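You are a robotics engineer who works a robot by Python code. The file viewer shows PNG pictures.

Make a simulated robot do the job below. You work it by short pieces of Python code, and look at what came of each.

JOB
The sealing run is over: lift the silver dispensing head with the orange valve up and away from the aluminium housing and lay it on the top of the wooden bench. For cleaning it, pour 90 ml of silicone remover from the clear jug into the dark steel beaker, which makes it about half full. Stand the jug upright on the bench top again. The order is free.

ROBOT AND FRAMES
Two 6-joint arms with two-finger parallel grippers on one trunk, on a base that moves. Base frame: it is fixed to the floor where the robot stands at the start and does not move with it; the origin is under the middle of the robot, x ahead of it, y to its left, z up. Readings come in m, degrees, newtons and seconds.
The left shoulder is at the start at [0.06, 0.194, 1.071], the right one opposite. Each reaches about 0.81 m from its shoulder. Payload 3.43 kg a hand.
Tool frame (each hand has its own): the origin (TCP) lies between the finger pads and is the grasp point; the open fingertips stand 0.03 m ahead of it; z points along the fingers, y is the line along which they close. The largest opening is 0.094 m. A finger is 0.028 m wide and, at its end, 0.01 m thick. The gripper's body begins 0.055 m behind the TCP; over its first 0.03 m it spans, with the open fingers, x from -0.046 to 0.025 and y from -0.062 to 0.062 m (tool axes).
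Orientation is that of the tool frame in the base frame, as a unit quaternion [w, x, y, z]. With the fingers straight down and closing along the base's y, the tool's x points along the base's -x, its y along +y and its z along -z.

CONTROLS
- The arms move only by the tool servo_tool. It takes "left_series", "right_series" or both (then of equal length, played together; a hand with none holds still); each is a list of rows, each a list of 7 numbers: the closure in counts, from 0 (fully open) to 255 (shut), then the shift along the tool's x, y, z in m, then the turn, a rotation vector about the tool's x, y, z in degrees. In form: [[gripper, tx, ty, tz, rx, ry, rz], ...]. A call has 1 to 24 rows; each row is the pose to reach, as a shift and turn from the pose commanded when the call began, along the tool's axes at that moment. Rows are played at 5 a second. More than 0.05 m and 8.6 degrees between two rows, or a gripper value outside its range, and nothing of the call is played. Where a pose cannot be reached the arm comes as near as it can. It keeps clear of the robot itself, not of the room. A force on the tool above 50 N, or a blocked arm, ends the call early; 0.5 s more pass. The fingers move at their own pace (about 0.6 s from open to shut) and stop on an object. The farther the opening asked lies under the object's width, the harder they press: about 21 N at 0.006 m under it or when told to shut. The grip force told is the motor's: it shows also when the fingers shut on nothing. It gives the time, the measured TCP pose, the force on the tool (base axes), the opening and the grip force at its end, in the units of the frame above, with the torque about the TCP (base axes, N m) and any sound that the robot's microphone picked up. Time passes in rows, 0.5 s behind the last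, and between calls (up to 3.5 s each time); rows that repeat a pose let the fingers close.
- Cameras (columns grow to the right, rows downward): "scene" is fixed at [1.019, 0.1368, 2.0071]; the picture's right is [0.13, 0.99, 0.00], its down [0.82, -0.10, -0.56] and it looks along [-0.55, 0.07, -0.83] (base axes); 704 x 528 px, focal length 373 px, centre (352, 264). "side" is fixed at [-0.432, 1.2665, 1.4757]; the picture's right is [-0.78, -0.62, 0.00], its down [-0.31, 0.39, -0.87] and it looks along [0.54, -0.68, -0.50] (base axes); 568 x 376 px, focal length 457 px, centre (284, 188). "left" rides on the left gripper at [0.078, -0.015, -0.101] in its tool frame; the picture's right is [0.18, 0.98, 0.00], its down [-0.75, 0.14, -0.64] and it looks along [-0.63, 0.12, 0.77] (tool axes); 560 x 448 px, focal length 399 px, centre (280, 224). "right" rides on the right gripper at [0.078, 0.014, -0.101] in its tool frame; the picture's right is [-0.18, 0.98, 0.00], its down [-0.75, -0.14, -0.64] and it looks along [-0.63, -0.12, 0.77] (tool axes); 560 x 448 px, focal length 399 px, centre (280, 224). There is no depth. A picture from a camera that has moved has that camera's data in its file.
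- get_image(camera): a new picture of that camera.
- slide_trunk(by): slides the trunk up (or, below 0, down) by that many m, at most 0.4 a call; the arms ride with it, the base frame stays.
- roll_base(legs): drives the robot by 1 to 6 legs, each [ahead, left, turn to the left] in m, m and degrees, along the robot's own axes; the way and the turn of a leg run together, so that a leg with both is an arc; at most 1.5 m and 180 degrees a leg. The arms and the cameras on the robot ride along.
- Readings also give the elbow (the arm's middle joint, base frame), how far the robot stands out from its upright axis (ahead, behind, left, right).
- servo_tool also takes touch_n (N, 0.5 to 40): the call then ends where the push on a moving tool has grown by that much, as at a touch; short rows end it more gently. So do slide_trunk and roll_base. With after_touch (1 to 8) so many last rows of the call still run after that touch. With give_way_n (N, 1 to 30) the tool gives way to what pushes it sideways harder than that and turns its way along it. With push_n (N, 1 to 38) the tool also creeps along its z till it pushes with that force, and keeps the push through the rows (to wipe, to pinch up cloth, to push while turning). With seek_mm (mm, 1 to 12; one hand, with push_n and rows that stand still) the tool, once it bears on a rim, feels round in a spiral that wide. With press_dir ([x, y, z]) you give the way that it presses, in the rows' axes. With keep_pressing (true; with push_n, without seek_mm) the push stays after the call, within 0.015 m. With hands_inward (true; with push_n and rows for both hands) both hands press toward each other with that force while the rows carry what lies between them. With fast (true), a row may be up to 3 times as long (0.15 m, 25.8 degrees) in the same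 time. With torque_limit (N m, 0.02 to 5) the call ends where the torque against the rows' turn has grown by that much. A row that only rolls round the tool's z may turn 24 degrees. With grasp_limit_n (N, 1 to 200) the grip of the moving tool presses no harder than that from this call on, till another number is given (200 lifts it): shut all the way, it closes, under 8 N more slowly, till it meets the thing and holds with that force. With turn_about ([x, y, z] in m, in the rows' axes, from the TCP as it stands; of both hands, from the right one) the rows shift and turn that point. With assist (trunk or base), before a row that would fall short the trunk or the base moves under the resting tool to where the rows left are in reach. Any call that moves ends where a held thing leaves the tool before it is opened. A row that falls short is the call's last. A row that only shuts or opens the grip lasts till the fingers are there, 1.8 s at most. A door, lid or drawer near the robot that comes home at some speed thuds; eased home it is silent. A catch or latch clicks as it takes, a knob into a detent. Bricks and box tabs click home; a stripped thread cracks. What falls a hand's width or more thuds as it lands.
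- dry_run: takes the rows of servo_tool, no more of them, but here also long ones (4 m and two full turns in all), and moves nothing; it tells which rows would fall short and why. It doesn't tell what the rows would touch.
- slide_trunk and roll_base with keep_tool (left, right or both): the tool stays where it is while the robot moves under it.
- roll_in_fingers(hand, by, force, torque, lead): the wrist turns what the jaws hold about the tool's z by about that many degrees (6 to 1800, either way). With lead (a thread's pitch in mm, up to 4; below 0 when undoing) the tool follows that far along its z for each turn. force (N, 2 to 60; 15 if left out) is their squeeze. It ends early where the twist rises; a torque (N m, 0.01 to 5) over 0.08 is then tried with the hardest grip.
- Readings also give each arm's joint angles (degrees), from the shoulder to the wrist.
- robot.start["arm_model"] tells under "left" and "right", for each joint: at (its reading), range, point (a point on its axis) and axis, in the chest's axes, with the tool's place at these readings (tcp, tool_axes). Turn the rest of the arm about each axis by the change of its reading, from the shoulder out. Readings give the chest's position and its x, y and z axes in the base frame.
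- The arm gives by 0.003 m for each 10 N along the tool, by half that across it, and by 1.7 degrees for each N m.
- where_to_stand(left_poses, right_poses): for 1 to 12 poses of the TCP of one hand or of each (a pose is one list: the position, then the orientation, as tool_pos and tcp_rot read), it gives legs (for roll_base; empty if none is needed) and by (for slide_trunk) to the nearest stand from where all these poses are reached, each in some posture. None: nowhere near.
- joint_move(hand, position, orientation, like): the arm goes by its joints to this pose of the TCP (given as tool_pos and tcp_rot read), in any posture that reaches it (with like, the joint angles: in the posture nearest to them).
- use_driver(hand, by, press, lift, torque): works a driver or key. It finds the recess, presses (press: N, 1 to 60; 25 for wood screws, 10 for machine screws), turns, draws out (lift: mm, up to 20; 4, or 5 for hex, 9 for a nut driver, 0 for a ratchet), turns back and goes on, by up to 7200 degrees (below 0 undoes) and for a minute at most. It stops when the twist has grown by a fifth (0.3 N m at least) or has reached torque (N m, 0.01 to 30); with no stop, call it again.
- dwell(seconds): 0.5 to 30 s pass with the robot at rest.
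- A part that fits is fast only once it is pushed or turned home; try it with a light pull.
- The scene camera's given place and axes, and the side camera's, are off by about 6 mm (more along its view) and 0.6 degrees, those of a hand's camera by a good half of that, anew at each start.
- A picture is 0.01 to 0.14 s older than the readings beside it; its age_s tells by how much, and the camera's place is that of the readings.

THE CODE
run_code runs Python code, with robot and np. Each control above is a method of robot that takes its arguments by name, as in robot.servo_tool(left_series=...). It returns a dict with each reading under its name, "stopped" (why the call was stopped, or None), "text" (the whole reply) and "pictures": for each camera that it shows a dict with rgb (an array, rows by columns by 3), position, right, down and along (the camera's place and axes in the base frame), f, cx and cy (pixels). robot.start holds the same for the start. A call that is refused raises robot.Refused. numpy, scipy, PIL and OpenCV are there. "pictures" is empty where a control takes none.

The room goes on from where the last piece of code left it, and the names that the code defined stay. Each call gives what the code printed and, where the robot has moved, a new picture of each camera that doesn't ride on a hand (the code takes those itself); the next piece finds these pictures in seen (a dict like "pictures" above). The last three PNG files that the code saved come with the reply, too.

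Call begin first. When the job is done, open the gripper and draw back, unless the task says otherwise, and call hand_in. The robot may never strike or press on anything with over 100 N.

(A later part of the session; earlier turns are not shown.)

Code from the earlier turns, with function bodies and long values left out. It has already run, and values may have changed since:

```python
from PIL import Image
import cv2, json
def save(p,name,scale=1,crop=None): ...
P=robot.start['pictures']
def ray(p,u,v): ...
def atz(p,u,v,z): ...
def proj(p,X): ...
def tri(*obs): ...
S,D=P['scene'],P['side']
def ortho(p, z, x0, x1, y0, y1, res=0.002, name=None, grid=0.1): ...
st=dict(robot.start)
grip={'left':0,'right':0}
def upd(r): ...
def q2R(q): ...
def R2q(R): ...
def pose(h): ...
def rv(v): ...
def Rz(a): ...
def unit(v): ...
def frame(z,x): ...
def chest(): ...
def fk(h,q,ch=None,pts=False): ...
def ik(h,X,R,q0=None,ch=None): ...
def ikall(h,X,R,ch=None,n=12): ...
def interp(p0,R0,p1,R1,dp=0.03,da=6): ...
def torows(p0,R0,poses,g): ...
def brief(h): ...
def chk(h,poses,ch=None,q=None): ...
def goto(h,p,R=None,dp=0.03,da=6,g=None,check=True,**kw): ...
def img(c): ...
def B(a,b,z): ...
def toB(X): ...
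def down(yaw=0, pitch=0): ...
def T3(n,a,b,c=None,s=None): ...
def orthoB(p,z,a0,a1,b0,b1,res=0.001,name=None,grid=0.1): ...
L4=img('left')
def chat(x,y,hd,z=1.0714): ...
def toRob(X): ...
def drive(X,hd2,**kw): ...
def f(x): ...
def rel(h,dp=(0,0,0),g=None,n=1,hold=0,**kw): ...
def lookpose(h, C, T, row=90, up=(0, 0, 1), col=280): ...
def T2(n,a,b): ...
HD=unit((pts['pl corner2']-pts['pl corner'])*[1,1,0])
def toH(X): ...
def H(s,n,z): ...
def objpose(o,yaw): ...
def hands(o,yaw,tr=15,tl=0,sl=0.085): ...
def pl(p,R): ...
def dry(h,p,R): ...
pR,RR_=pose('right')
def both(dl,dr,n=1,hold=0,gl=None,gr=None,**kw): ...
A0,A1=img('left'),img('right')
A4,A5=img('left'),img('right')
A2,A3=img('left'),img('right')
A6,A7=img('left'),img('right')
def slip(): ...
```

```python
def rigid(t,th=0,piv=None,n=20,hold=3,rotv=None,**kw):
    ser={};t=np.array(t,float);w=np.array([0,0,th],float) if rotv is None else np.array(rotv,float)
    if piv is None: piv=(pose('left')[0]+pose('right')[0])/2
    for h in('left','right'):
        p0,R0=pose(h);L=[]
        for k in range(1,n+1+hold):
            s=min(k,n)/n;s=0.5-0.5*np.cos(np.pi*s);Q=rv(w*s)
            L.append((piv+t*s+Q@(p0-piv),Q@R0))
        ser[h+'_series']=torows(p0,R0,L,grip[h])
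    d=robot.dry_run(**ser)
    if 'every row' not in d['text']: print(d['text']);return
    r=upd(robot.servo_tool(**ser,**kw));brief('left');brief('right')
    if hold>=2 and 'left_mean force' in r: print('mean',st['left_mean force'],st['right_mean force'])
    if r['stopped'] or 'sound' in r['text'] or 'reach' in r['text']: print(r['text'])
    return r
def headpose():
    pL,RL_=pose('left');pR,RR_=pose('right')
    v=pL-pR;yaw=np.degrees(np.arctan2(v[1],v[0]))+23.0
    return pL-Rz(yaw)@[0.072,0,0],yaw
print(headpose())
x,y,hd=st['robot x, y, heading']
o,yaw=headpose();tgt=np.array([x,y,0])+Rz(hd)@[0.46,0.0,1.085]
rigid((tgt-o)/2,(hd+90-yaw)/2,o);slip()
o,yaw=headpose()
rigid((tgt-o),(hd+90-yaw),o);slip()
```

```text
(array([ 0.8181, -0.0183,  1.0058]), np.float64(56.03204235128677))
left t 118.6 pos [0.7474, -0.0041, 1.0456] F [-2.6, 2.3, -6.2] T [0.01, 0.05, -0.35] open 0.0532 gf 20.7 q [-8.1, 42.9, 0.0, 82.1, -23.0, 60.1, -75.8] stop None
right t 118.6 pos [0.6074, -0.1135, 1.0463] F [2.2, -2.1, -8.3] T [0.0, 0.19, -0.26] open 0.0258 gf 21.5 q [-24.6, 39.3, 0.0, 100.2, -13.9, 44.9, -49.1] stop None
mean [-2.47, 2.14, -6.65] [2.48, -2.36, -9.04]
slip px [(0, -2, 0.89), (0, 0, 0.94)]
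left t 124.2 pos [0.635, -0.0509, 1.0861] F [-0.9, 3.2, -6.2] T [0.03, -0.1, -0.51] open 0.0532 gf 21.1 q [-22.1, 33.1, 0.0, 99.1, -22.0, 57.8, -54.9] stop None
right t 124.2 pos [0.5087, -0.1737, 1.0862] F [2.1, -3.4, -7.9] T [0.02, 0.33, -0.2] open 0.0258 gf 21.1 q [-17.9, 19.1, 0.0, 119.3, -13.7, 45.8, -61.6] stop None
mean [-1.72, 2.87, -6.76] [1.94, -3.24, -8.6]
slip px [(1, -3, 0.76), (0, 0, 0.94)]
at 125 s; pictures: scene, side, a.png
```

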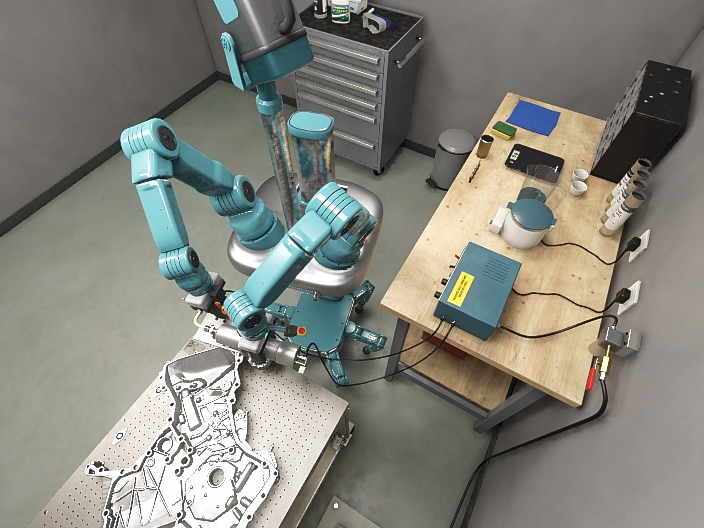

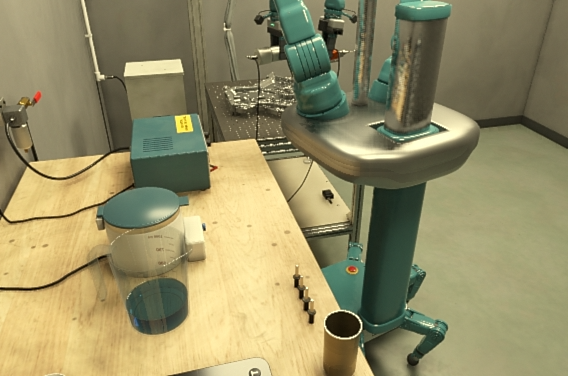

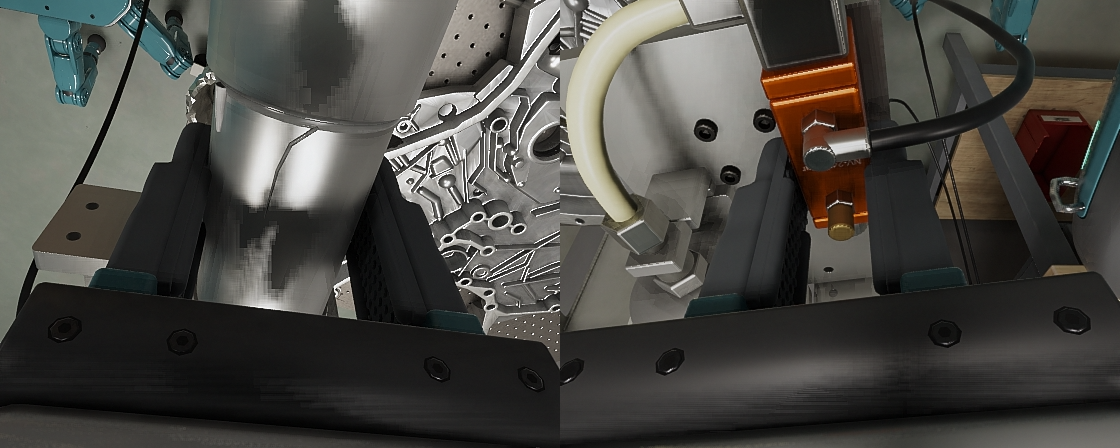

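```python
r=drive(B(0.17,-0.41,0),0);brief('left');brief('right');o=slip()
```

```text
None [0.0774, 0.0838, -0.5] [ 0.1734 -0.4078  0.    ]
left t 132.1 pos [0.5409, 0.1503, 1.0857] F [-3.7, 3.9, -7.3] T [0.09, -0.08, -0.43] open 0.0532 gf 20.9 q [-22.2, 33.1, 0.0, 99.1, -22.1, 58.0, -54.7] stop None
right t 132.1 pos [0.4711, -0.0109, 1.0862] F [3.1, -4.0, -7.9] T [-0.09, 0.22, -0.28] open 0.0258 gf 21.1 q [-18.0, 19.2, 0.0, 119.1, -13.6, 46.1, -61.6] stop None
slip px [(-38, -15, 0.77), (0, 0, 0.92)]
at 133 s; pictures: scene, side, a.png
```

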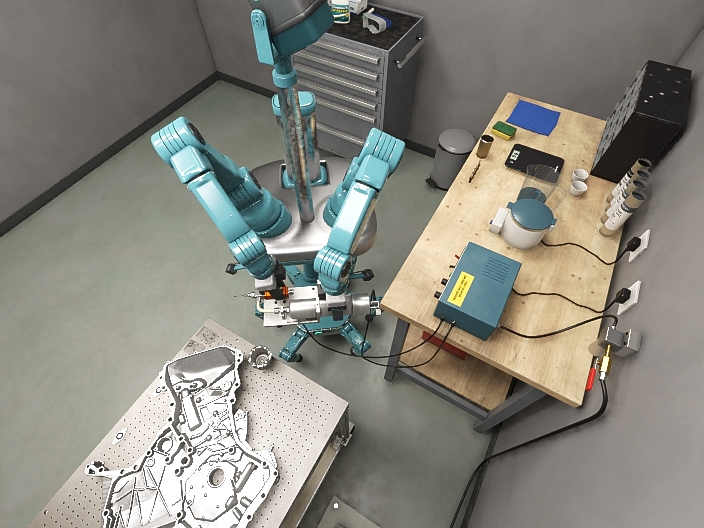

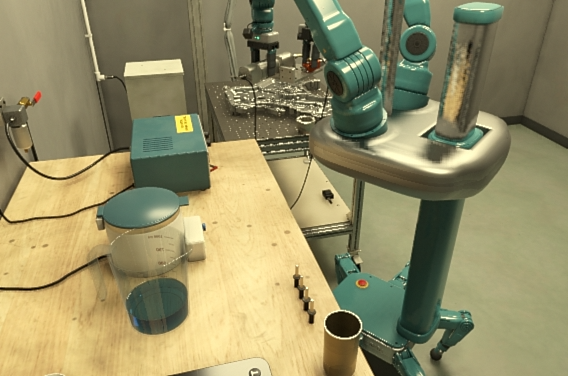

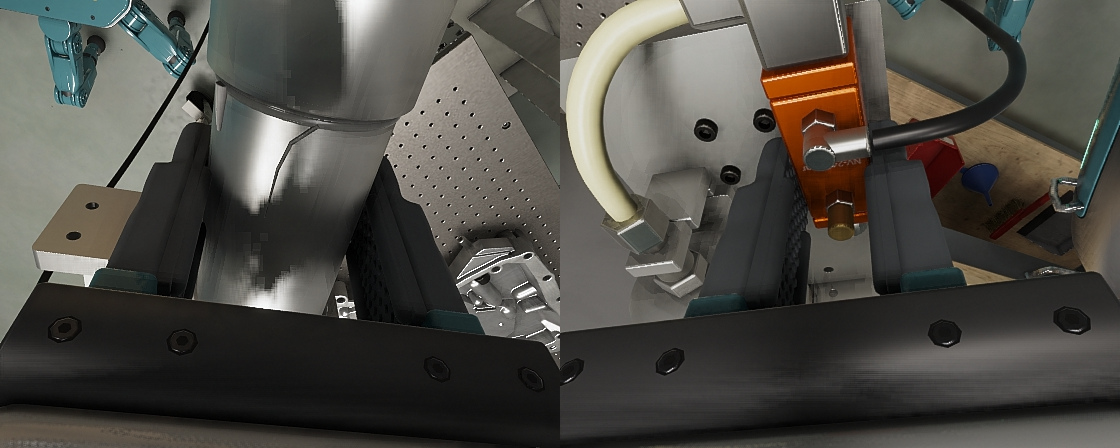

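```python
r=drive(B(0.32,-0.42,0),26);brief('left');brief('right');o=slip()
r=drive(B(0.46,-0.40,0),52.7);brief('left');brief('right');o=slip()
print(toB(headpose()[0]),headpose()[1])
```

```text
None [-0.0482, 0.1622, 25.9] [ 0.3208 -0.4216  0.    ]
left t 136.9 pos [0.3395, 0.4237, 1.0865] F [-1.0, 0.6, -6.6] T [-0.02, 0.03, 0.2] open 0.0532 gf 20.1 q [-22.2, 33.1, 0.0, 99.1, -22.0, 58.0, -54.9] stop None
right t 136.9 pos [0.3471, 0.2467, 1.0858] F [0.4, -0.8, -8.2] T [-0.17, 0.14, -0.15] open 0.0258 gf 20.8 q [-18.1, 19.3, 0.0, 118.9, -13.7, 46.5, -61.3] stop None
slip px [(-32, -15, 0.78), (0, 0, 0.81)]
None [-0.1469, 0.2619, 52.6] [ 0.4597 -0.4021  0.    ]
left t 141.7 pos [0.0828, 0.6716, 1.0852] F [0.5, -1.1, -6.1] T [0.06, -0.05, -0.09] open 0.0532 gf 20.6 q [-22.2, 33.1, 0.0, 99.0, -22.0, 58.0, -54.9] stop None
right t 141.7 pos [0.171, 0.5171, 1.0853] F [0.6, -0.1, -9.8] T [-0.33, 0.09, -0.07] open 0.0258 gf 21.0 q [-18.0, 19.2, 0.0, 118.9, -13.5, 46.5, -61.5] stop None
slip px [(-27, -15, 0.68), (0, 0, 0.73)]
[0.4534 0.063  1.0852] 142.72091318308696
at 142 s; pictures: scene, side, a.png
```

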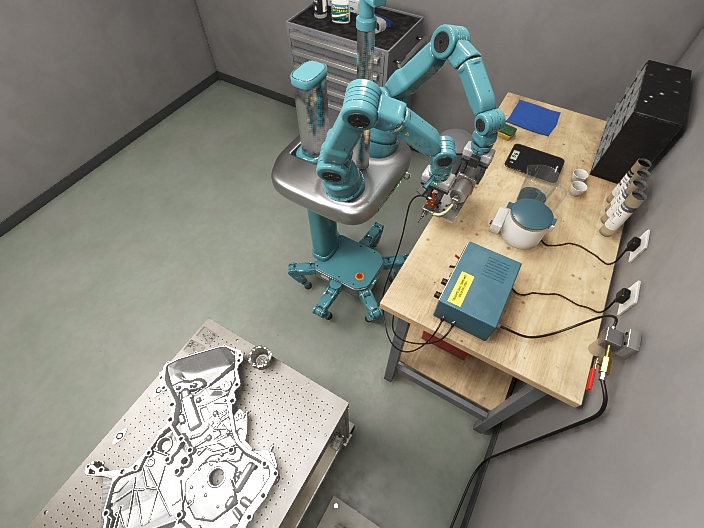

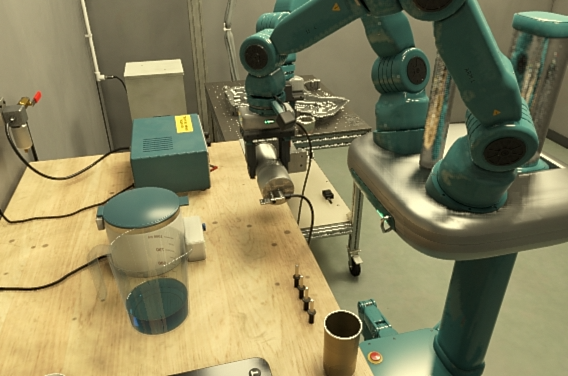

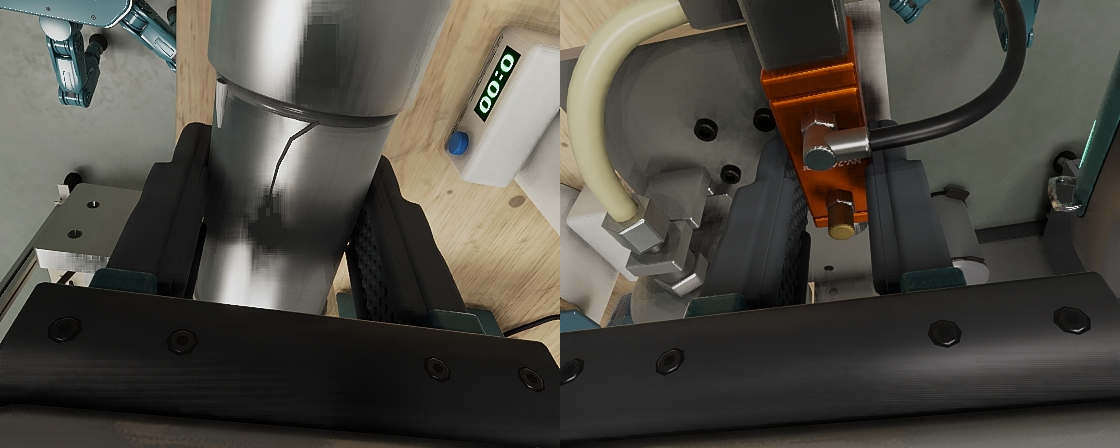

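```python
a=img('left');b=img('right');S3=seen['scene'];D3=seen['side']
X,e=tri((a,459,143),(L4,1058/2.5,310/2.5));print('button',toB(X),e)
X,e=tri((a,501,83),(L4,1143/2.5,334/2.5));print('display',toB(X),e)
X,e=tri((L4,600/2.5,100/2.5),(P['left'],679/1.6,113/1.6));print('red switch tip',toB(X),e)
X,e=tri((L4,1084/2.5,61/2.5),(S,424,251));print('knot?',toB(X),e)
X,e=tri((L4,956/2.5,209/2.5),(a,517,201));print('knot',toB(X),e)
print('edge',toB(atz(a,177,130,0.9)),toB(atz(a,181,20,0.9)))
save(D3,'a.png',3,(150,100,400,376));save(S3,'b.png',4,(370,140,560,370))
```

```text
button [0.4907 0.1969 0.9324] [0.0003, 0.0003]
display [0.5357 0.2016 0.9339] [0.0008, 0.0008]
red switch tip [0.2657 0.1369 0.9613] [0.0018, 0.0018]
knot? [0.4649 0.0619 0.7498] [0.0822, 0.0822]
knot [0.4494 0.1993 0.9465] [0.047, 0.047]
edge [ 0.4484 -0.007   0.9   ] [ 0.5287 -0.0051  0.9   ]
at 143 s; pictures: a.png, b.png
```

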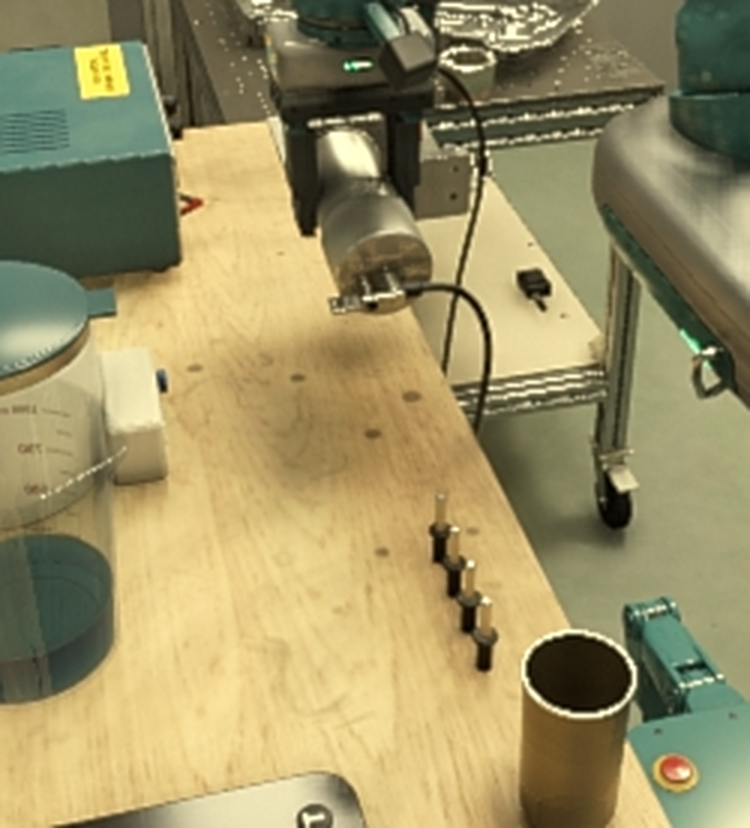

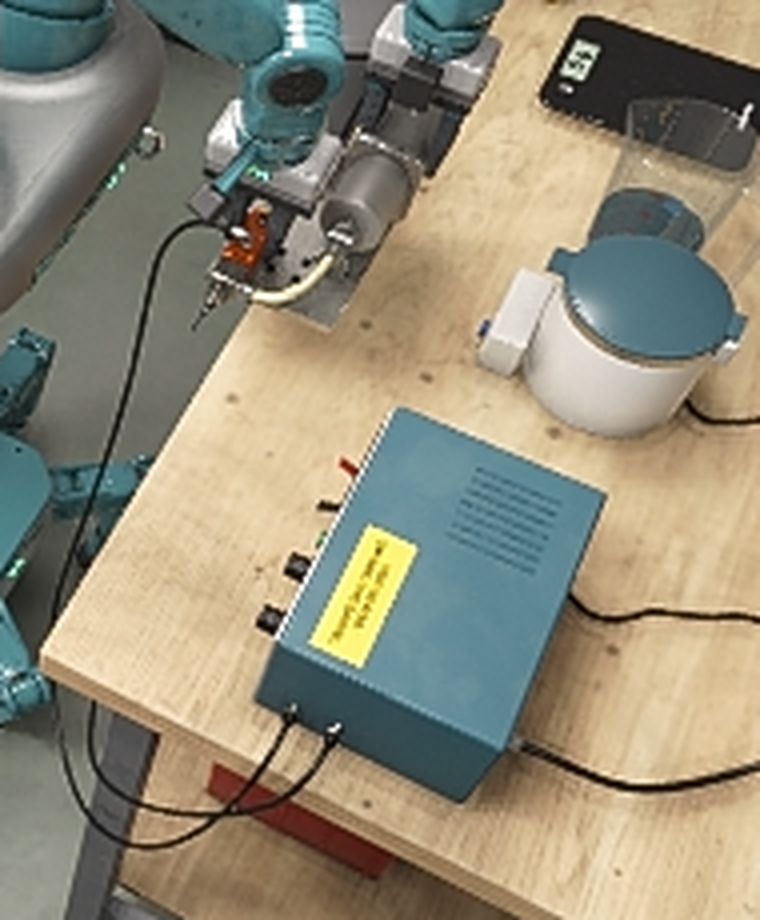

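```python
o,yaw=headpose()
rigid(B(0.465,0.108,1.03)-o,n=14);
o,yaw=headpose()
rigid(B(0.465,0.108,0.972)-o,n=14);slip()
print(toB(headpose()[0]))
save(img('side'),'b.png',3,(150,100,400,376))
```

```text
left t 147.1 pos [0.099, 0.7148, 1.032] F [0.1, 1.1, -7.8] T [0.09, -0.05, 0.22] open 0.0532 gf 20.6 q [-16.8, 42.8, 0.0, 91.8, -23.9, 54.3, -58.0] stop None
right t 147.1 pos [0.1859, 0.5592, 1.0308] F [-0.6, -0.6, -7.5] T [-0.12, 0.27, -0.04] open 0.0258 gf 20.8 q [-14.9, 31.6, 0.0, 112.0, -15.3, 40.7, -62.5] stop None
mean [-0.34, -0.47, -5.98] [0.48, 0.35, -8.95]
left t 150.6 pos [0.1018, 0.7134, 0.971] F [-0.2, -1.6, -5.4] T [-0.04, -0.09, -0.17] open 0.0532 gf 20.8 q [-14.5, 49.2, 0.0, 93.0, -27.2, 46.8, -55.6] stop None
right t 150.6 pos [0.189, 0.5601, 0.972] F [0.2, 0.0, -9.6] T [-0.32, 0.14, 0.02] open 0.0258 gf 21.0 q [-11.7, 39.0, 0.0, 113.5, -19.7, 31.6, -60.5] stop None
mean [0.03, 0.19, -5.96] [0.19, -0.19, -9.15]
slip px [(-26, -19, 0.66), (0, 0, 0.75)]
[0.4637 0.1077 0.971 ]
at 151 s; pictures: scene, side, a.png, b.png
```

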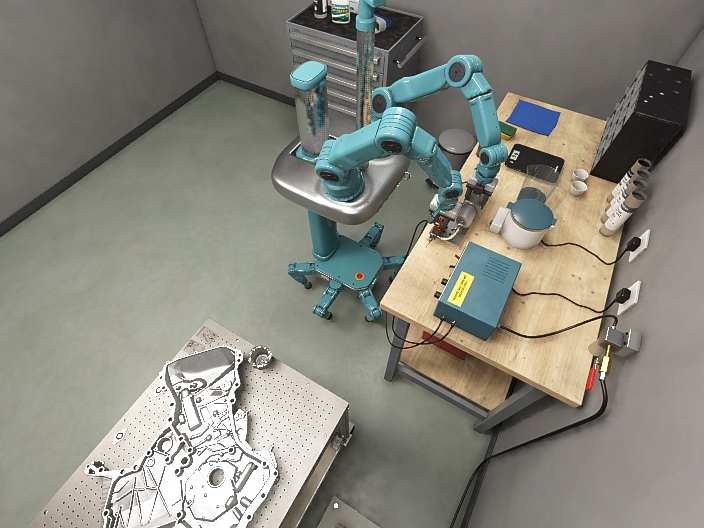

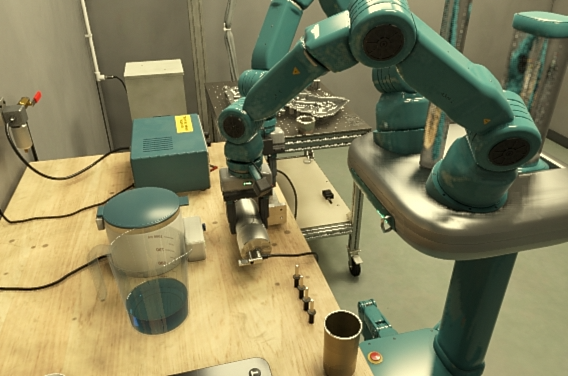

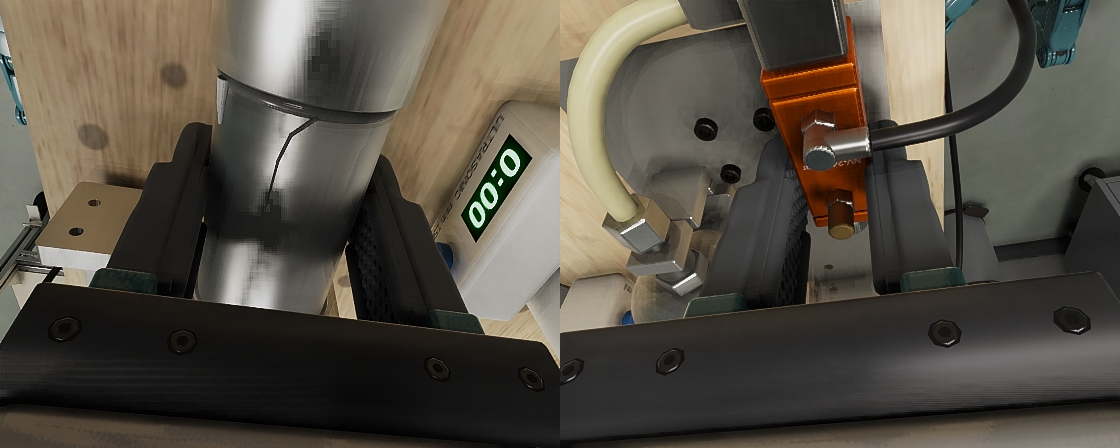

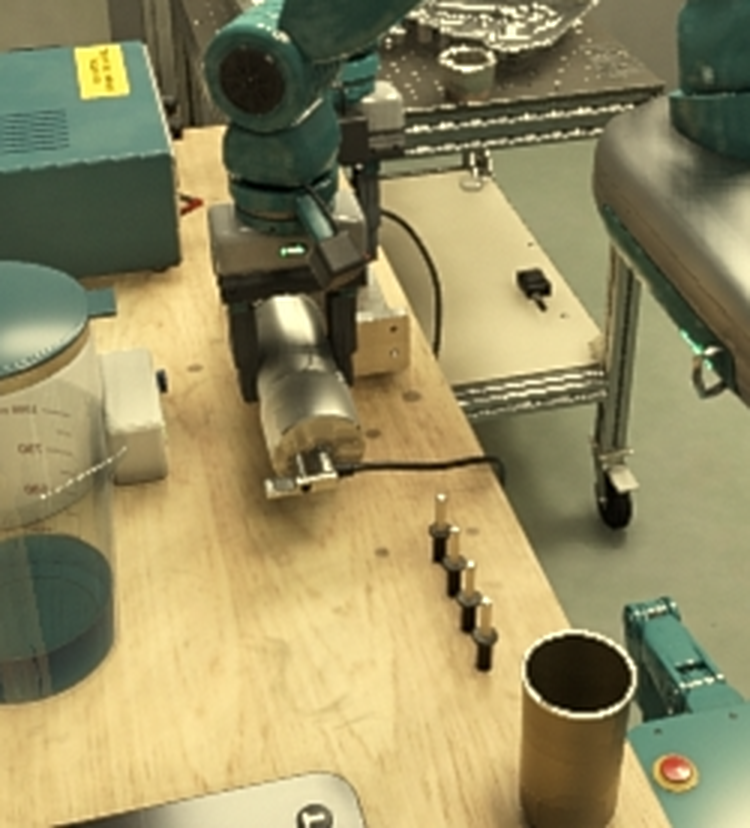

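```python
both([0,0,-0.03],[0,0,-0.03],n=15,touch_n=3)
r=upd(robot.dwell(seconds=1));print(st['left_mean force'],st['right_mean force'])
for i in range(8):
    fl,fr=st['left_mean force'][2],st['right_mean force'][2]
    if fl>-1.2 and fr>-1.2: break
    both([0,0,-0.002*(fl<-1.2)],[0,0,-0.002*(fr<-1.2)],n=1,hold=3)
slip()
```

```text
left t 151.5 pos [0.1024, 0.7134, 0.9707] F [0.2, 0.3, -6.9] T [0.03, 0.03, 0.19] open 0.0532 gf 20.7 q [-14.5, 49.3, 0.0, 93.0, -27.1, 46.7, -55.5] stop stopped in row 2 (right hand): the force on the tool changed by as much as was asked; the commanded pose now lies on the row's line, as far along as the tool got
right t 151.5 pos [0.1905, 0.5581, 0.9721] F [-1.0, -0.5, -7.9] T [-0.07, 0.15, -0.08] open 0.0258 gf 21.3 q [-11.6, 39.0, 0.0, 113.7, -19.8, 31.5, -60.5] stop stopped in row 2 (right hand): the force on the tool changed by as much as was asked; the commanded pose now lies on the row's line, as far along as the tool got
time_s: 151.5
left_tool_pos: [0.1024, 0.7134, 0.9707]
left_tcp_rot: [-0.003, 0.326, 0.945, -0.002]
left_ft_force: [0.2, 0.3, -6.9]
left_ft_torque: [0.03, 0.03, 0.19]
left_opening: 0.0532
left_gripper_force: 20.7
left_joint angles: [-14.5, 49.3, 0.0, 93.0, -27.1, 46.7, -55.5]
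left_elbow: [-0.1073, 0.6316, 1.3466]
right_tool_pos: [0.1905, 0.5581, 0.9721]
right_tcp_rot: [-0.022, 0.942, -0.324, -0.082]
right_ft_force: [-1.0, -0.5, -7.9]
right_ft_torque: [-0.07, 0.15, -0.08]
right_opening: 0.0258
right_gripper_force: 21.3
right_joint angles: [-11.6, 39.0, 0.0, 113.7, -19.8, 31.5, -60.5]
right_elbow: [0.2114, 0.3466, 1.3842]
left joints allow a turn about the tool's z of: [110.0, -220.0]
right joints allow a turn about the tool's z of: [230.0, -110.0]
trunk travel left (down, up): [-0.584, 0.006]
robot x, y, heading: [-0.1471, 0.2621, 52.6]
stands out: [0.564, 0.307, 0.355, 0.355]
chest position: [-0.1439, 0.2622, 1.155]
chest axes: [[0.6082, 0.7938, -0.0005], [-0.7938, 0.6082, 0.0], [0.0003, 0.0004, 1.0]]
stops so far: 1
stopped in row 2 (right hand): the force on the tool changed by as much as was asked; the commanded pose now lies on the row's line, as far along as the tool got
[-0.61, -0.23, -6.32] [0.54, -0.02, -8.81]
left t 153.4 pos [0.1019, 0.7138, 0.9686] F [-0.8, 0.5, -5.5] T [-0.1, 0.05, 0.04] open 0.0532 gf 20.6 q [-14.5, 49.5, 0.0, 93.0, -27.3, 46.5, -55.4] stop None
right t 153.4 pos [0.1892, 0.5585, 0.9686] F [0.1, -1.3, -8.7] T [-0.12, 0.03, 0.0] open 0.0258 gf 21.2 q [-11.5, 39.3, 0.0, 113.6, -19.9, 31.3, -60.5] stop None
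mean [-0.91, 0.79, -5.85] [0.86, -0.9, -9.45]
left t 154.3 pos [0.1027, 0.7139, 0.9673] F [-1.5, 2.0, -6.4] T [-0.11, 0.07, -0.08] open 0.0532 gf 21.0 q [-14.4, 49.8, 0.0, 93.0, -27.5, 46.3, -55.3] stop None
right t 154.3 pos [0.1891, 0.56, 0.9683] F [1.0, -1.6, -8.2] T [-0.13, 0.05, -0.03] open 0.0258 gf 21.4 q [-11.5, 39.6, 0.0, 113.6, -20.1, 31.0, -60.2] stop None
mean [-2.02, 1.91, -5.84] [2.12, -1.95, -9.07]
left t 155.4 pos [0.1025, 0.7133, 0.9652] F [-2.4, 0.7, -6.0] T [0.11, -0.04, -0.18] open 0.0532 gf 20.8 q [-14.3, 50.0, 0.0, 93.0, -27.7, 46.1, -55.2] stop None
right t 155.4 pos [0.1881, 0.5589, 0.9648] F [1.6, -1.1, -8.8] T [-0.31, 0.2, -0.06] open 0.0258 gf 21.0 q [-11.4, 39.9, 0.0, 113.6, -20.3, 30.7, -60.1] stop None
mean [-2.22, 2.07, -6.5] [2.15, -2.49, -8.81]
left t 156.5 pos [0.1027, 0.7136, 0.9632] F [-1.3, 1.6, -6.1] T [-0.03, -0.01, 0.07] open 0.0532 gf 21.2 q [-14.2, 50.2, 0.0, 93.1, -27.8, 45.8, -55.1] stop None
right t 156.5 pos [0.1887, 0.5602, 0.9642] F [1.3, -2.1, -8.8] T [-0.09, 0.15, 0.03] open 0.0258 gf 20.7 q [-11.3, 40.2, 0.0, 113.6, -20.5, 30.5, -59.9] stop None
mean [-1.48, 1.52, -6.59] [1.48, -1.94, -9.04]
left t 157.3 pos [0.1033, 0.7119, 0.9616] F [-1.7, 0.1, -6.4] T [0.15, -0.01, -0.03] open 0.0532 gf 20.6 q [-14.1, 50.5, 0.0, 93.0, -27.8, 45.5, -55.2] stop None
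right t 157.3 pos [0.1888, 0.5592, 0.9612] F [1.4, -1.3, -8.4] T [-0.2, 0.21, -0.05] open 0.0258 gf 21.1 q [-11.2, 40.4, 0.0, 113.7, -20.7, 30.1, -59.7] stop None
mean [-1.47, 0.33, -6.24] [1.28, -0.35, -9.05]
left t 158.2 pos [0.1021, 0.7137, 0.9604] F [1.1, 0.0, -3.5] T [-0.06, -0.02, 0.09] open 0.0532 gf 20.2 q [-14.1, 50.5, 0.0, 93.3, -28.2, 45.2, -54.6] stop None
right t 158.2 pos [0.1884, 0.5587, 0.9595] F [0.0, 0.0, -8.2] T [-0.04, 0.09, 0.06] open 0.0258 gf 21.1 q [-11.0, 40.6, 0.0, 113.8, -20.8, 29.6, -59.9] stop None
mean [0.21, -0.02, -4.7] [-0.13, -0.11, -7.79]
left t 159.1 pos [0.1019, 0.7133, 0.9604] F [-1.2, 0.3, 1.7] T [-0.06, -0.07, -0.14] open 0.0532 gf 21.3 q [-14.1, 50.5, 0.0, 93.4, -28.2, 45.0, -54.7] stop None
right t 159.1 pos [0.1891, 0.5596, 0.9587] F [0.6, -0.2, -6.4] T [0.0, 0.01, 0.01] open 0.0258 gf 21.2 q [-11.0, 40.6, 0.0, 114.0, -21.0, 29.2, -59.7] stop None
mean [-1.21, 0.28, 0.24] [-0.06, 0.2, -5.42]
left t 160.0 pos [0.1028, 0.7121, 0.9606] F [-1.5, -0.1, 3.3] T [0.18, -0.01, 0.0] open 0.0532 gf 21.1 q [-14.1, 50.6, 0.0, 93.2, -28.2, 45.2, -54.7] stop None
right t 160.0 pos [0.1905, 0.559, 0.9575] F [1.8, -0.1, -2.6] T [0.02, 0.24, 0.06] open 0.0258 gf 20.4 q [-10.8, 40.8, 0.0, 114.0, -20.7, 28.9, -60.2] stop None
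mean [-0.72, 0.74, 2.41] [1.49, -1.38, -2.75]
slip px [(-24, -22, 0.65), (0, -1, 0.75)]
at 160 s; pictures: scene, side, a.png
```

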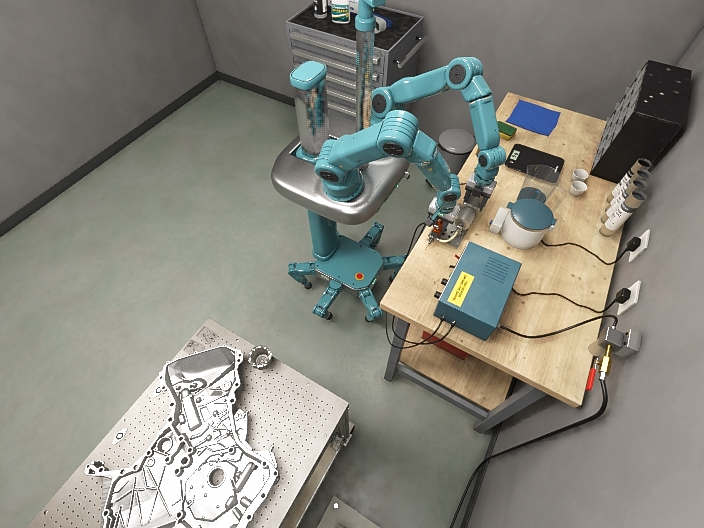

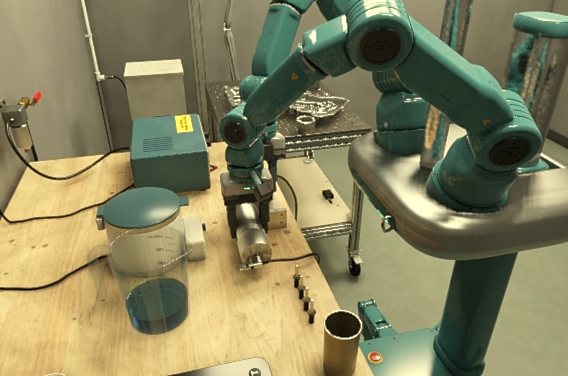

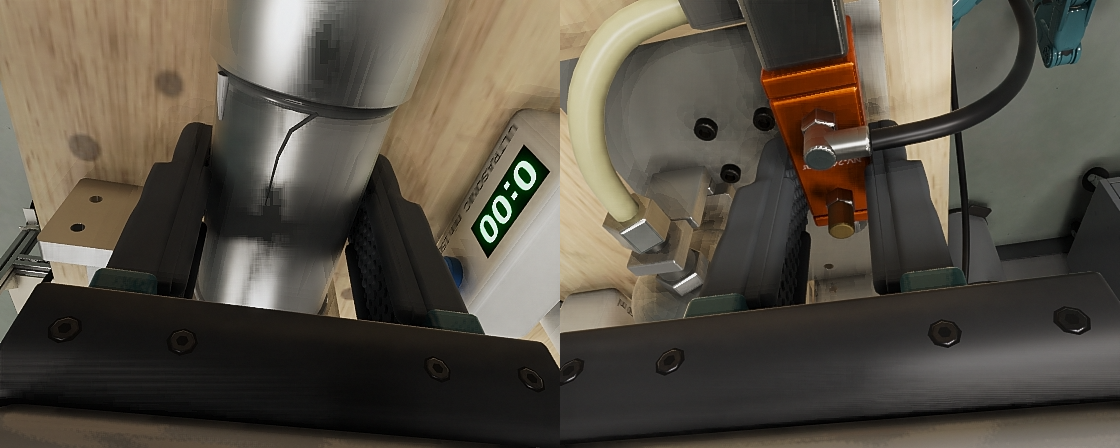

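```python
both([0,0,0],[0,0,0],hold=4,gl=50)
for i in range(8):
    if st['right_mean force'][2]>0.8: break
    both([0,0,0],[0,0,-0.002],n=1,hold=3)
slip()
```

```text
left t 162.2 pos [0.103, 0.7101, 0.9611] F [0.8, 0.1, -0.2] T [-0.04, -0.03, 0.04] open 0.0753 gf 0.0 q [-14.4, 50.5, 0.0, 93.2, -28.5, 45.5, -54.4] stop None
right t 162.2 pos [0.1899, 0.5592, 0.9571] F [0.3, -0.8, -4.6] T [-0.01, 0.07, -0.01] open 0.0258 gf 21.2 q [-10.8, 40.9, 0.0, 114.0, -20.9, 28.9, -59.9] stop None
mean [-0.2, 0.1, -0.68] [0.62, -0.69, -5.19]
left t 163.1 pos [0.1031, 0.7098, 0.9612] F [0.7, 0.4, 0.1] T [-0.02, -0.01, 0.0] open 0.0753 gf 0.0 q [-14.4, 50.5, 0.0, 93.2, -28.5, 45.5, -54.3] stop None
right t 163.1 pos [0.1902, 0.5593, 0.9536] F [1.6, -2.6, -2.4] T [0.12, 0.17, -0.05] open 0.0258 gf 21.0 q [-10.6, 41.1, 0.0, 114.1, -21.0, 28.4, -60.0] stop None
mean [0.03, -0.03, 0.18] [1.62, -1.71, -3.0]
left t 164.0 pos [0.1032, 0.7098, 0.9612] F [-0.3, -0.2, -0.1] T [0.0, 0.07, 0.02] open 0.0753 gf 0.0 q [-14.4, 50.5, 0.0, 93.2, -28.5, 45.5, -54.3] stop None
right t 164.0 pos [0.1892, 0.5571, 0.954] F [2.5, -2.5, -3.0] T [0.16, 0.1, -0.07] open 0.0258 gf 20.8 q [-10.5, 41.3, 0.0, 114.4, -21.6, 27.8, -59.3] stop None
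mean [0.2, 0.02, 0.12] [3.36, -2.44, -3.04]
left t 165.6 pos [0.1017, 0.7132, 0.9602] F [0.2, 0.4, -0.2] T [0.02, -0.01, -0.01] open 0.0753 gf 0.0 q [-14.0, 50.5, 0.0, 93.0, -27.6, 45.4, -55.4] stop None
right t 165.6 pos [0.1887, 0.5579, 0.9521] F [3.0, -4.4, -3.2] T [0.18, 0.05, -0.16] open 0.0258 gf 21.3 q [-10.5, 41.5, 0.0, 114.3, -21.9, 27.8, -59.0] stop None
mean [-0.08, -0.22, -0.02] [2.57, -3.74, -2.13]
left t 166.5 pos [0.1017, 0.7138, 0.9604] F [0.3, 0.4, 0.4] T [0.01, 0.03, -0.01] open 0.0753 gf 0.1 q [-13.9, 50.4, 0.0, 93.2, -27.6, 45.3, -55.4] stop None
right t 166.5 pos [0.1887, 0.558, 0.9521] F [-0.9, -2.7, 4.2] T [-0.02, 0.17, -0.06] open 0.0258 gf 21.3 q [-10.5, 41.6, 0.0, 114.2, -21.9, 27.9, -59.0] stop None
mean [0.04, 0.13, -0.14] [0.02, -3.01, 4.59]
slip px [(-27, -3, 0.71), (0, -8, 0.63)]
at 167 s; pictures: scene, side, a.png
```

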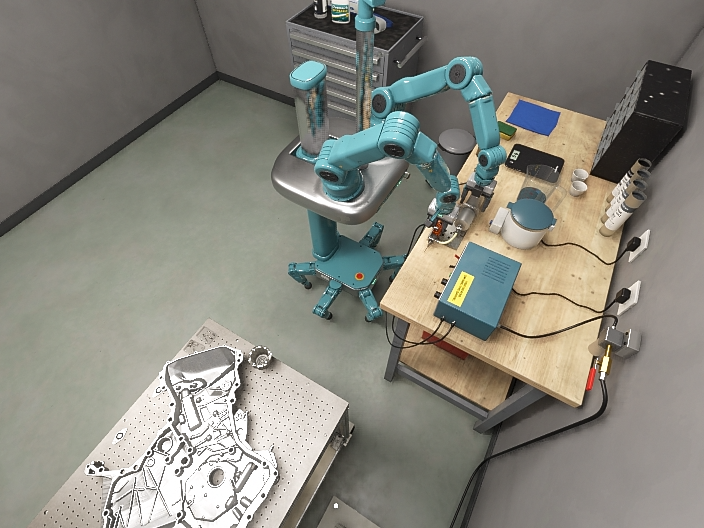

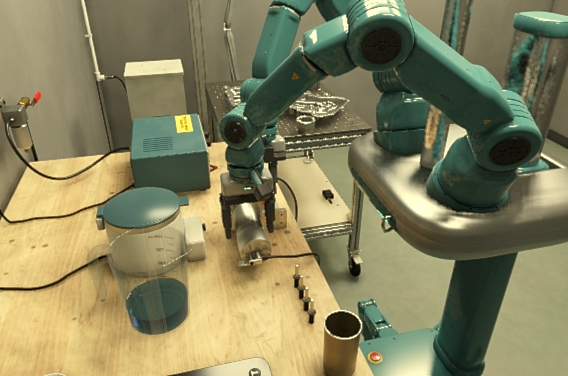

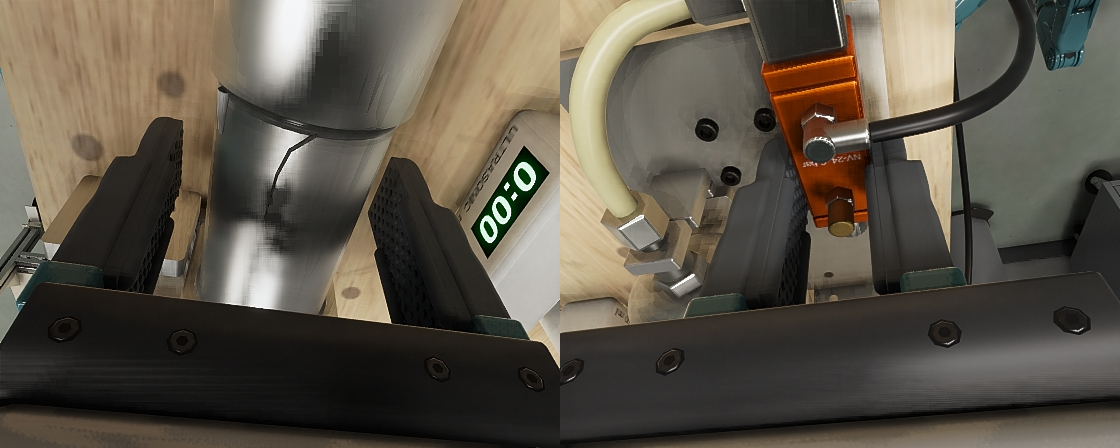

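```python
both([0,0,0],[0,0,0],hold=4,gr=130)
both([0,0,0.16],[0,0,0.16],n=12,hold=2)
a,b=img('left'),img('right');Image.fromarray(np.hstack([a['rgb'],b['rgb']])).save('a.png')
```

```text
left t 168.8 pos [0.1017, 0.7139, 0.9602] F [1.1, 0.3, -0.4] T [0.0, -0.02, -0.01] open 0.0753 gf 0.0 q [-13.9, 50.4, 0.0, 93.1, -27.6, 45.3, -55.4] stop None
right t 168.8 pos [0.1874, 0.556, 0.9534] F [0.1, -0.4, 0.0] T [0.04, 0.02, -0.02] open 0.0458 gf 0.0 q [-10.7, 41.3, 0.0, 114.8, -22.5, 27.5, -58.4] stop None
mean [0.13, 0.12, -0.04] [-0.09, 0.47, -1.11]
left t 171.7 pos [0.1032, 0.7134, 1.1166] F [0.7, 0.3, -0.6] T [-0.02, 0.01, 0.05] open 0.0753 gf 0.1 q [-20.3, 37.2, 0.0, 83.9, -20.1, 67.7, -61.1] stop None
right t 171.7 pos [0.1898, 0.5608, 1.1071] F [-0.3, 0.8, -0.8] T [-0.02, -0.03, -0.02] open 0.0458 gf 0.1 q [-18.3, 24.7, 0.0, 105.8, -12.4, 53.8, -63.2] stop None
mean [0.01, 0.46, 0.61] [-0.5, 0.26, 0.21]
at 172 s; pictures: scene, side, a.png
```

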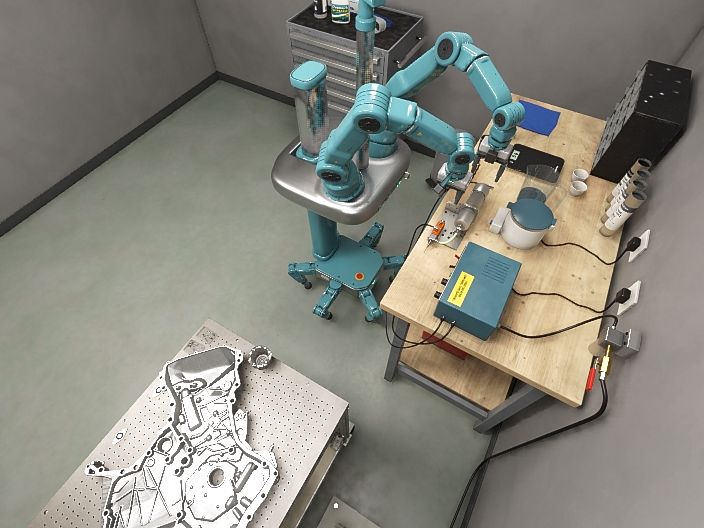

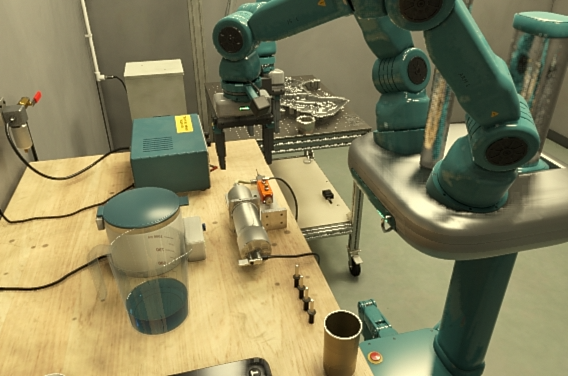

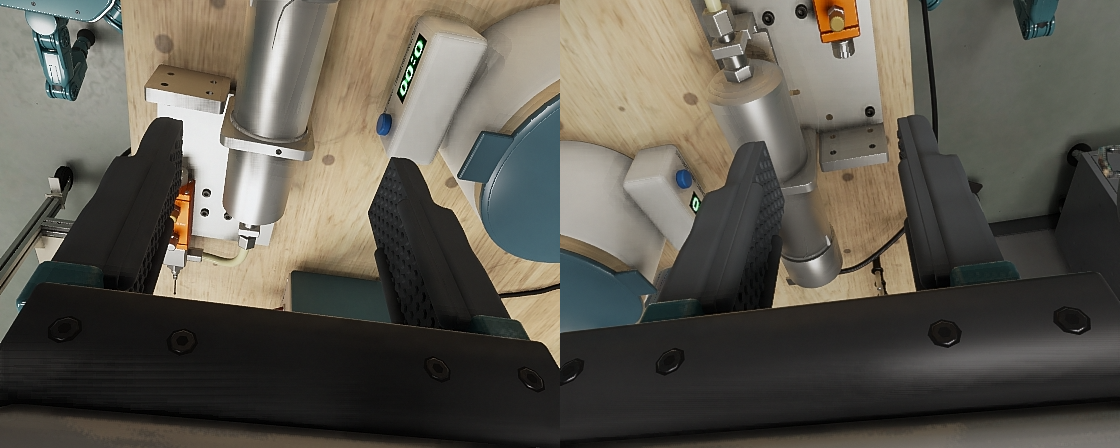

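```python
goto('left',B(0.68,0.05,1.27),down(20,0),g=0)
goto('right',B(0.25,0.0,1.27),down(90,0),g=0)
r=drive(B(0.80,-0.37,0),52.7)
def look(h,C,T,row=90,col=280,up=(0,0,1),**kw):
    p,R=lookpose(h,C,T,row,up,col)
    r=goto(h,p,R,**kw)
    if r is not None and 'reach' in r['text']: print([l for l in r['text'].split('\n') if 'reach' in l])
    return img(h)
J1=look('right',B(0.68,0.10,1.36),B(0.72,0.30,0.98),row=120);save(J1,'a.png',2)
J2=look('left',B(0.98,0.15,1.33),B(0.72,0.31,0.98),row=120);save(J2,'b.png',2)
```

```text
left t 174.1 pos [-0.0468, 0.7558, 1.2704] F [0.1, -1.0, -0.9] T [0.04, 0.01, -0.02] open 0.094 gf 0.0 q [-12.2, 14.9, 0.0, 79.8, -19.8, 89.9, -19.4] stop None
right t 176.6 pos [0.2641, 0.4557, 1.271] F [0.5, -0.2, -0.2] T [-0.02, -0.02, 0.01] open 0.0939 gf 0.0 q [-16.1, 6.9, 0.0, 91.4, -19.1, 87.9, -19.6] stop None
None [-0.3919, 0.4932, 52.9] [ 0.7948 -0.3667  0.    ]
right t 183.9 pos [0.0229, 0.8676, 1.2608] F [0.6, 0.7, -0.4] T [-0.01, -0.01, 0.01] open 0.0939 gf 0.0 q [-19.7, 40.4, 0.0, 47.0, -14.6, 95.2, 6.7] stop None
left t 185.6 pos [-0.123, 1.0118, 1.254] F [-0.4, 0.1, 0.6] T [0.0, -0.02, 0.04] open 0.094 gf 0.1 q [-15.1, 42.6, 0.0, 43.8, -4.8, 90.4, -44.9] stop None
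at 186 s; pictures: scene, side, a.png, b.png
```

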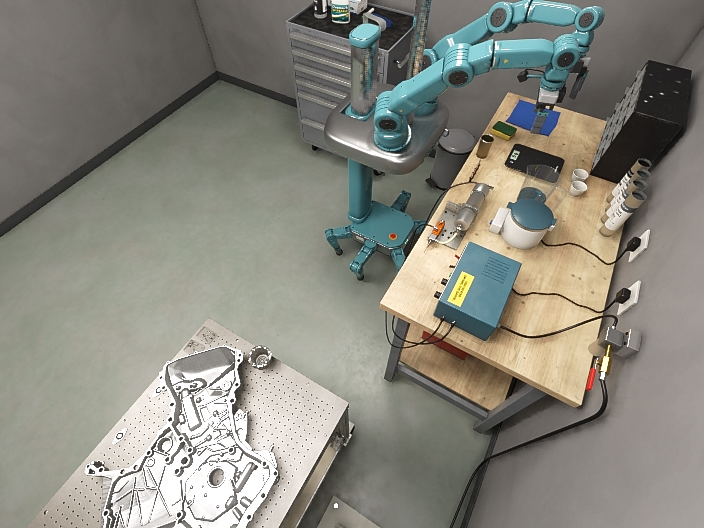

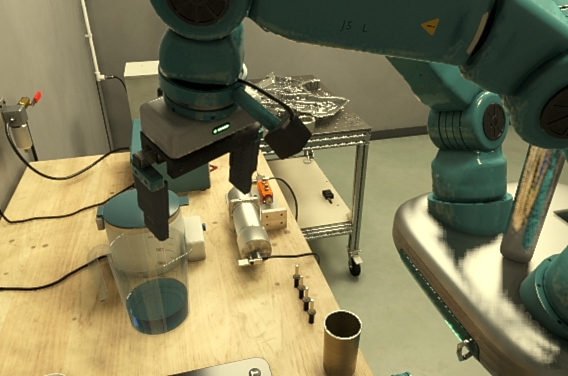

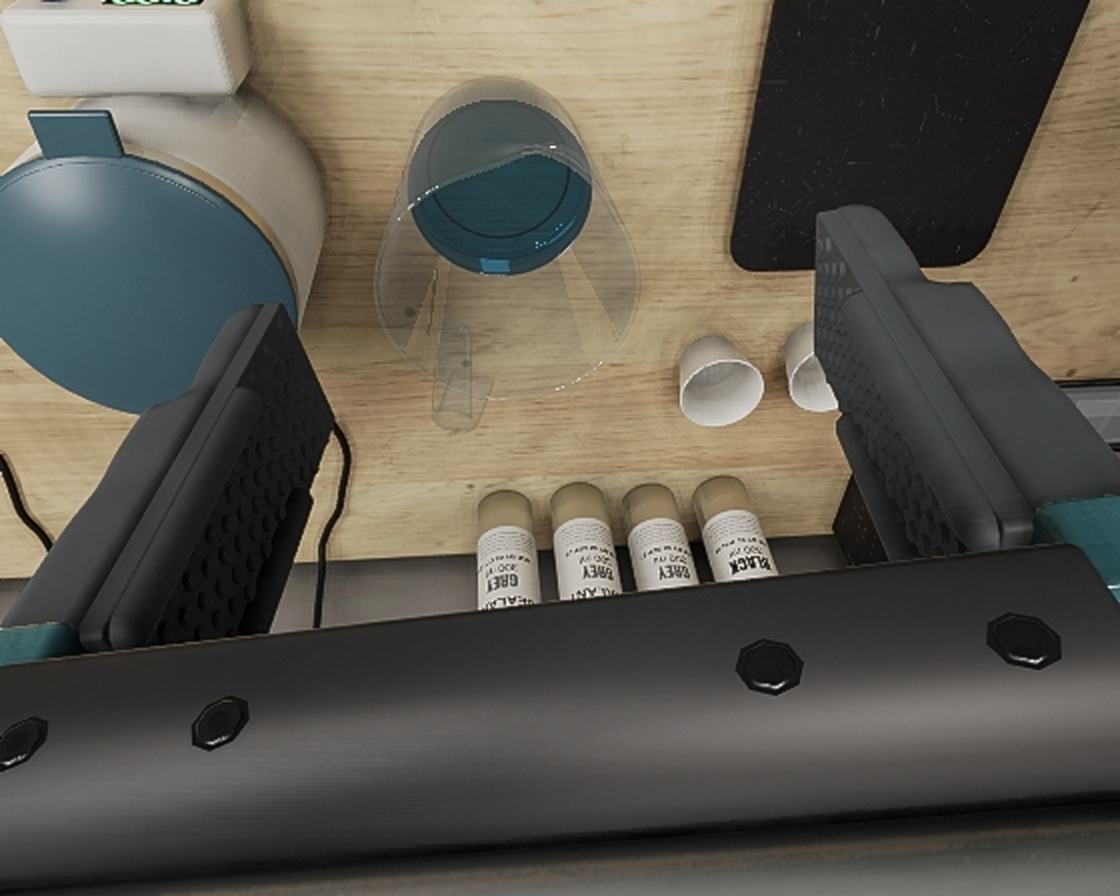

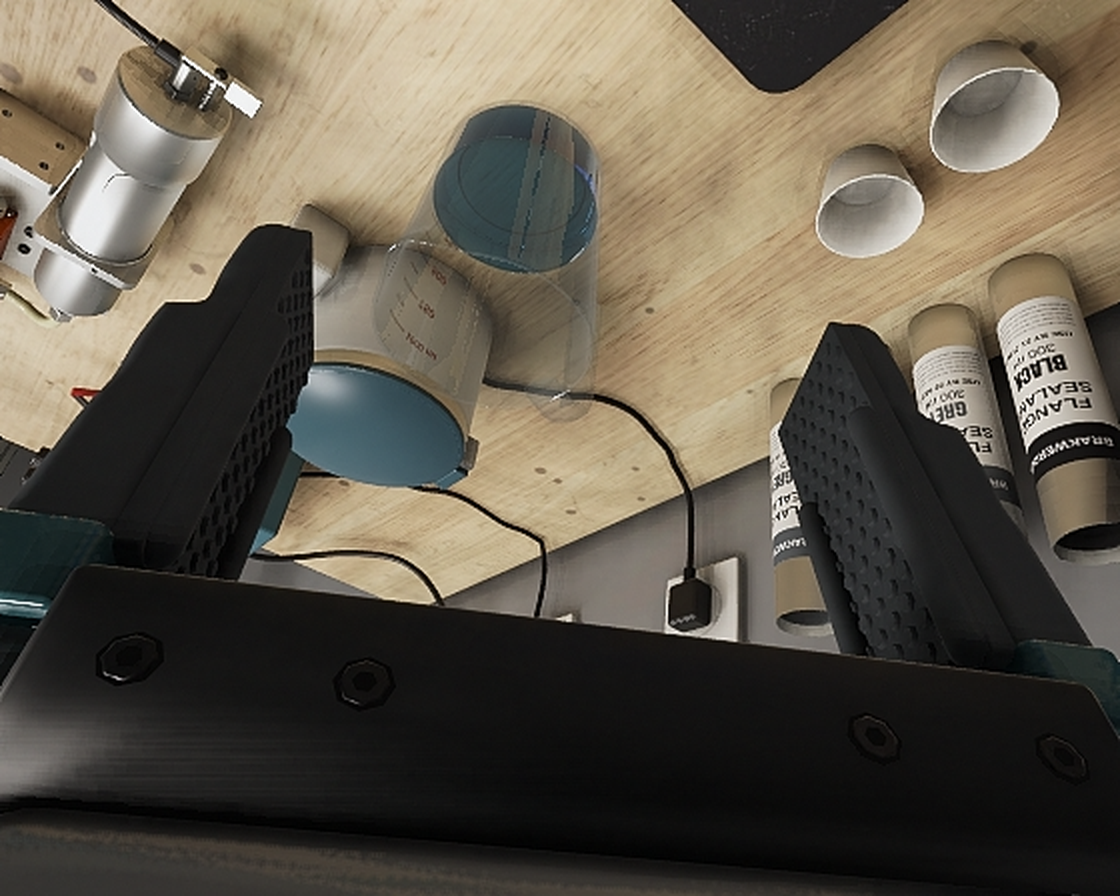

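```python
goto('right',B(0.50,0.05,1.30),down(70,0))
p,R=lookpose('left',B(1.03,0.22,1.12),B(0.72,0.33,0.99),150);print(toB(p),R[:,2],ikall('left',p,R,n=4))
J3=look('left',B(1.03,0.22,1.12),B(0.72,0.33,0.99),row=150)
def enh(p,name,crop,scale,gain=2.0):
    im=np.array(Image.fromarray(p['rgb']).crop(crop).resize((int((crop[2]-crop[0])*scale),int((crop[3]-crop[1])*scale)),Image.BICUBIC)).astype('f4')
    bl=cv2.GaussianBlur(im,(0,0),8*scale)
    Image.fromarray(np.clip(bl+(im-bl)*gain,0,255).astype('u1')).save(name)
enh(J3,'a.png',(130,0,430,300),3.5)
enh(J1,'b.png',(160,20,360,240),4.5)
enh(P['side'],'c.png',(70,200,210,345),7)
```

```text
right t 187.7 pos [0.0946, 0.6446, 1.2998] F [0.0, 0.7, -0.2] T [-0.02, -0.03, -0.03] open 0.0939 gf 0.1 q [-3.9, 8.1, 0.0, 78.3, -19.8, 94.8, -14.3] stop None
[0.9151 0.2655 1.0901] [ 0.5709 -0.29   -0.7681] [array([  1.929 ,  52.3387,   0.    ,  57.1059,  21.3434,  65.7756,
       -83.7882])]
left t 190.1 pos [-0.1021, 1.0701, 1.0915] F [-0.3, -0.5, 0.2] T [0.02, 0.0, 0.04] open 0.094 gf 0.0 q [1.9, 52.9, 0.0, 55.9, 21.4, 66.5, -83.7] stop None
at 190 s; pictures: scene, side, a.png, b.png, c.png
```

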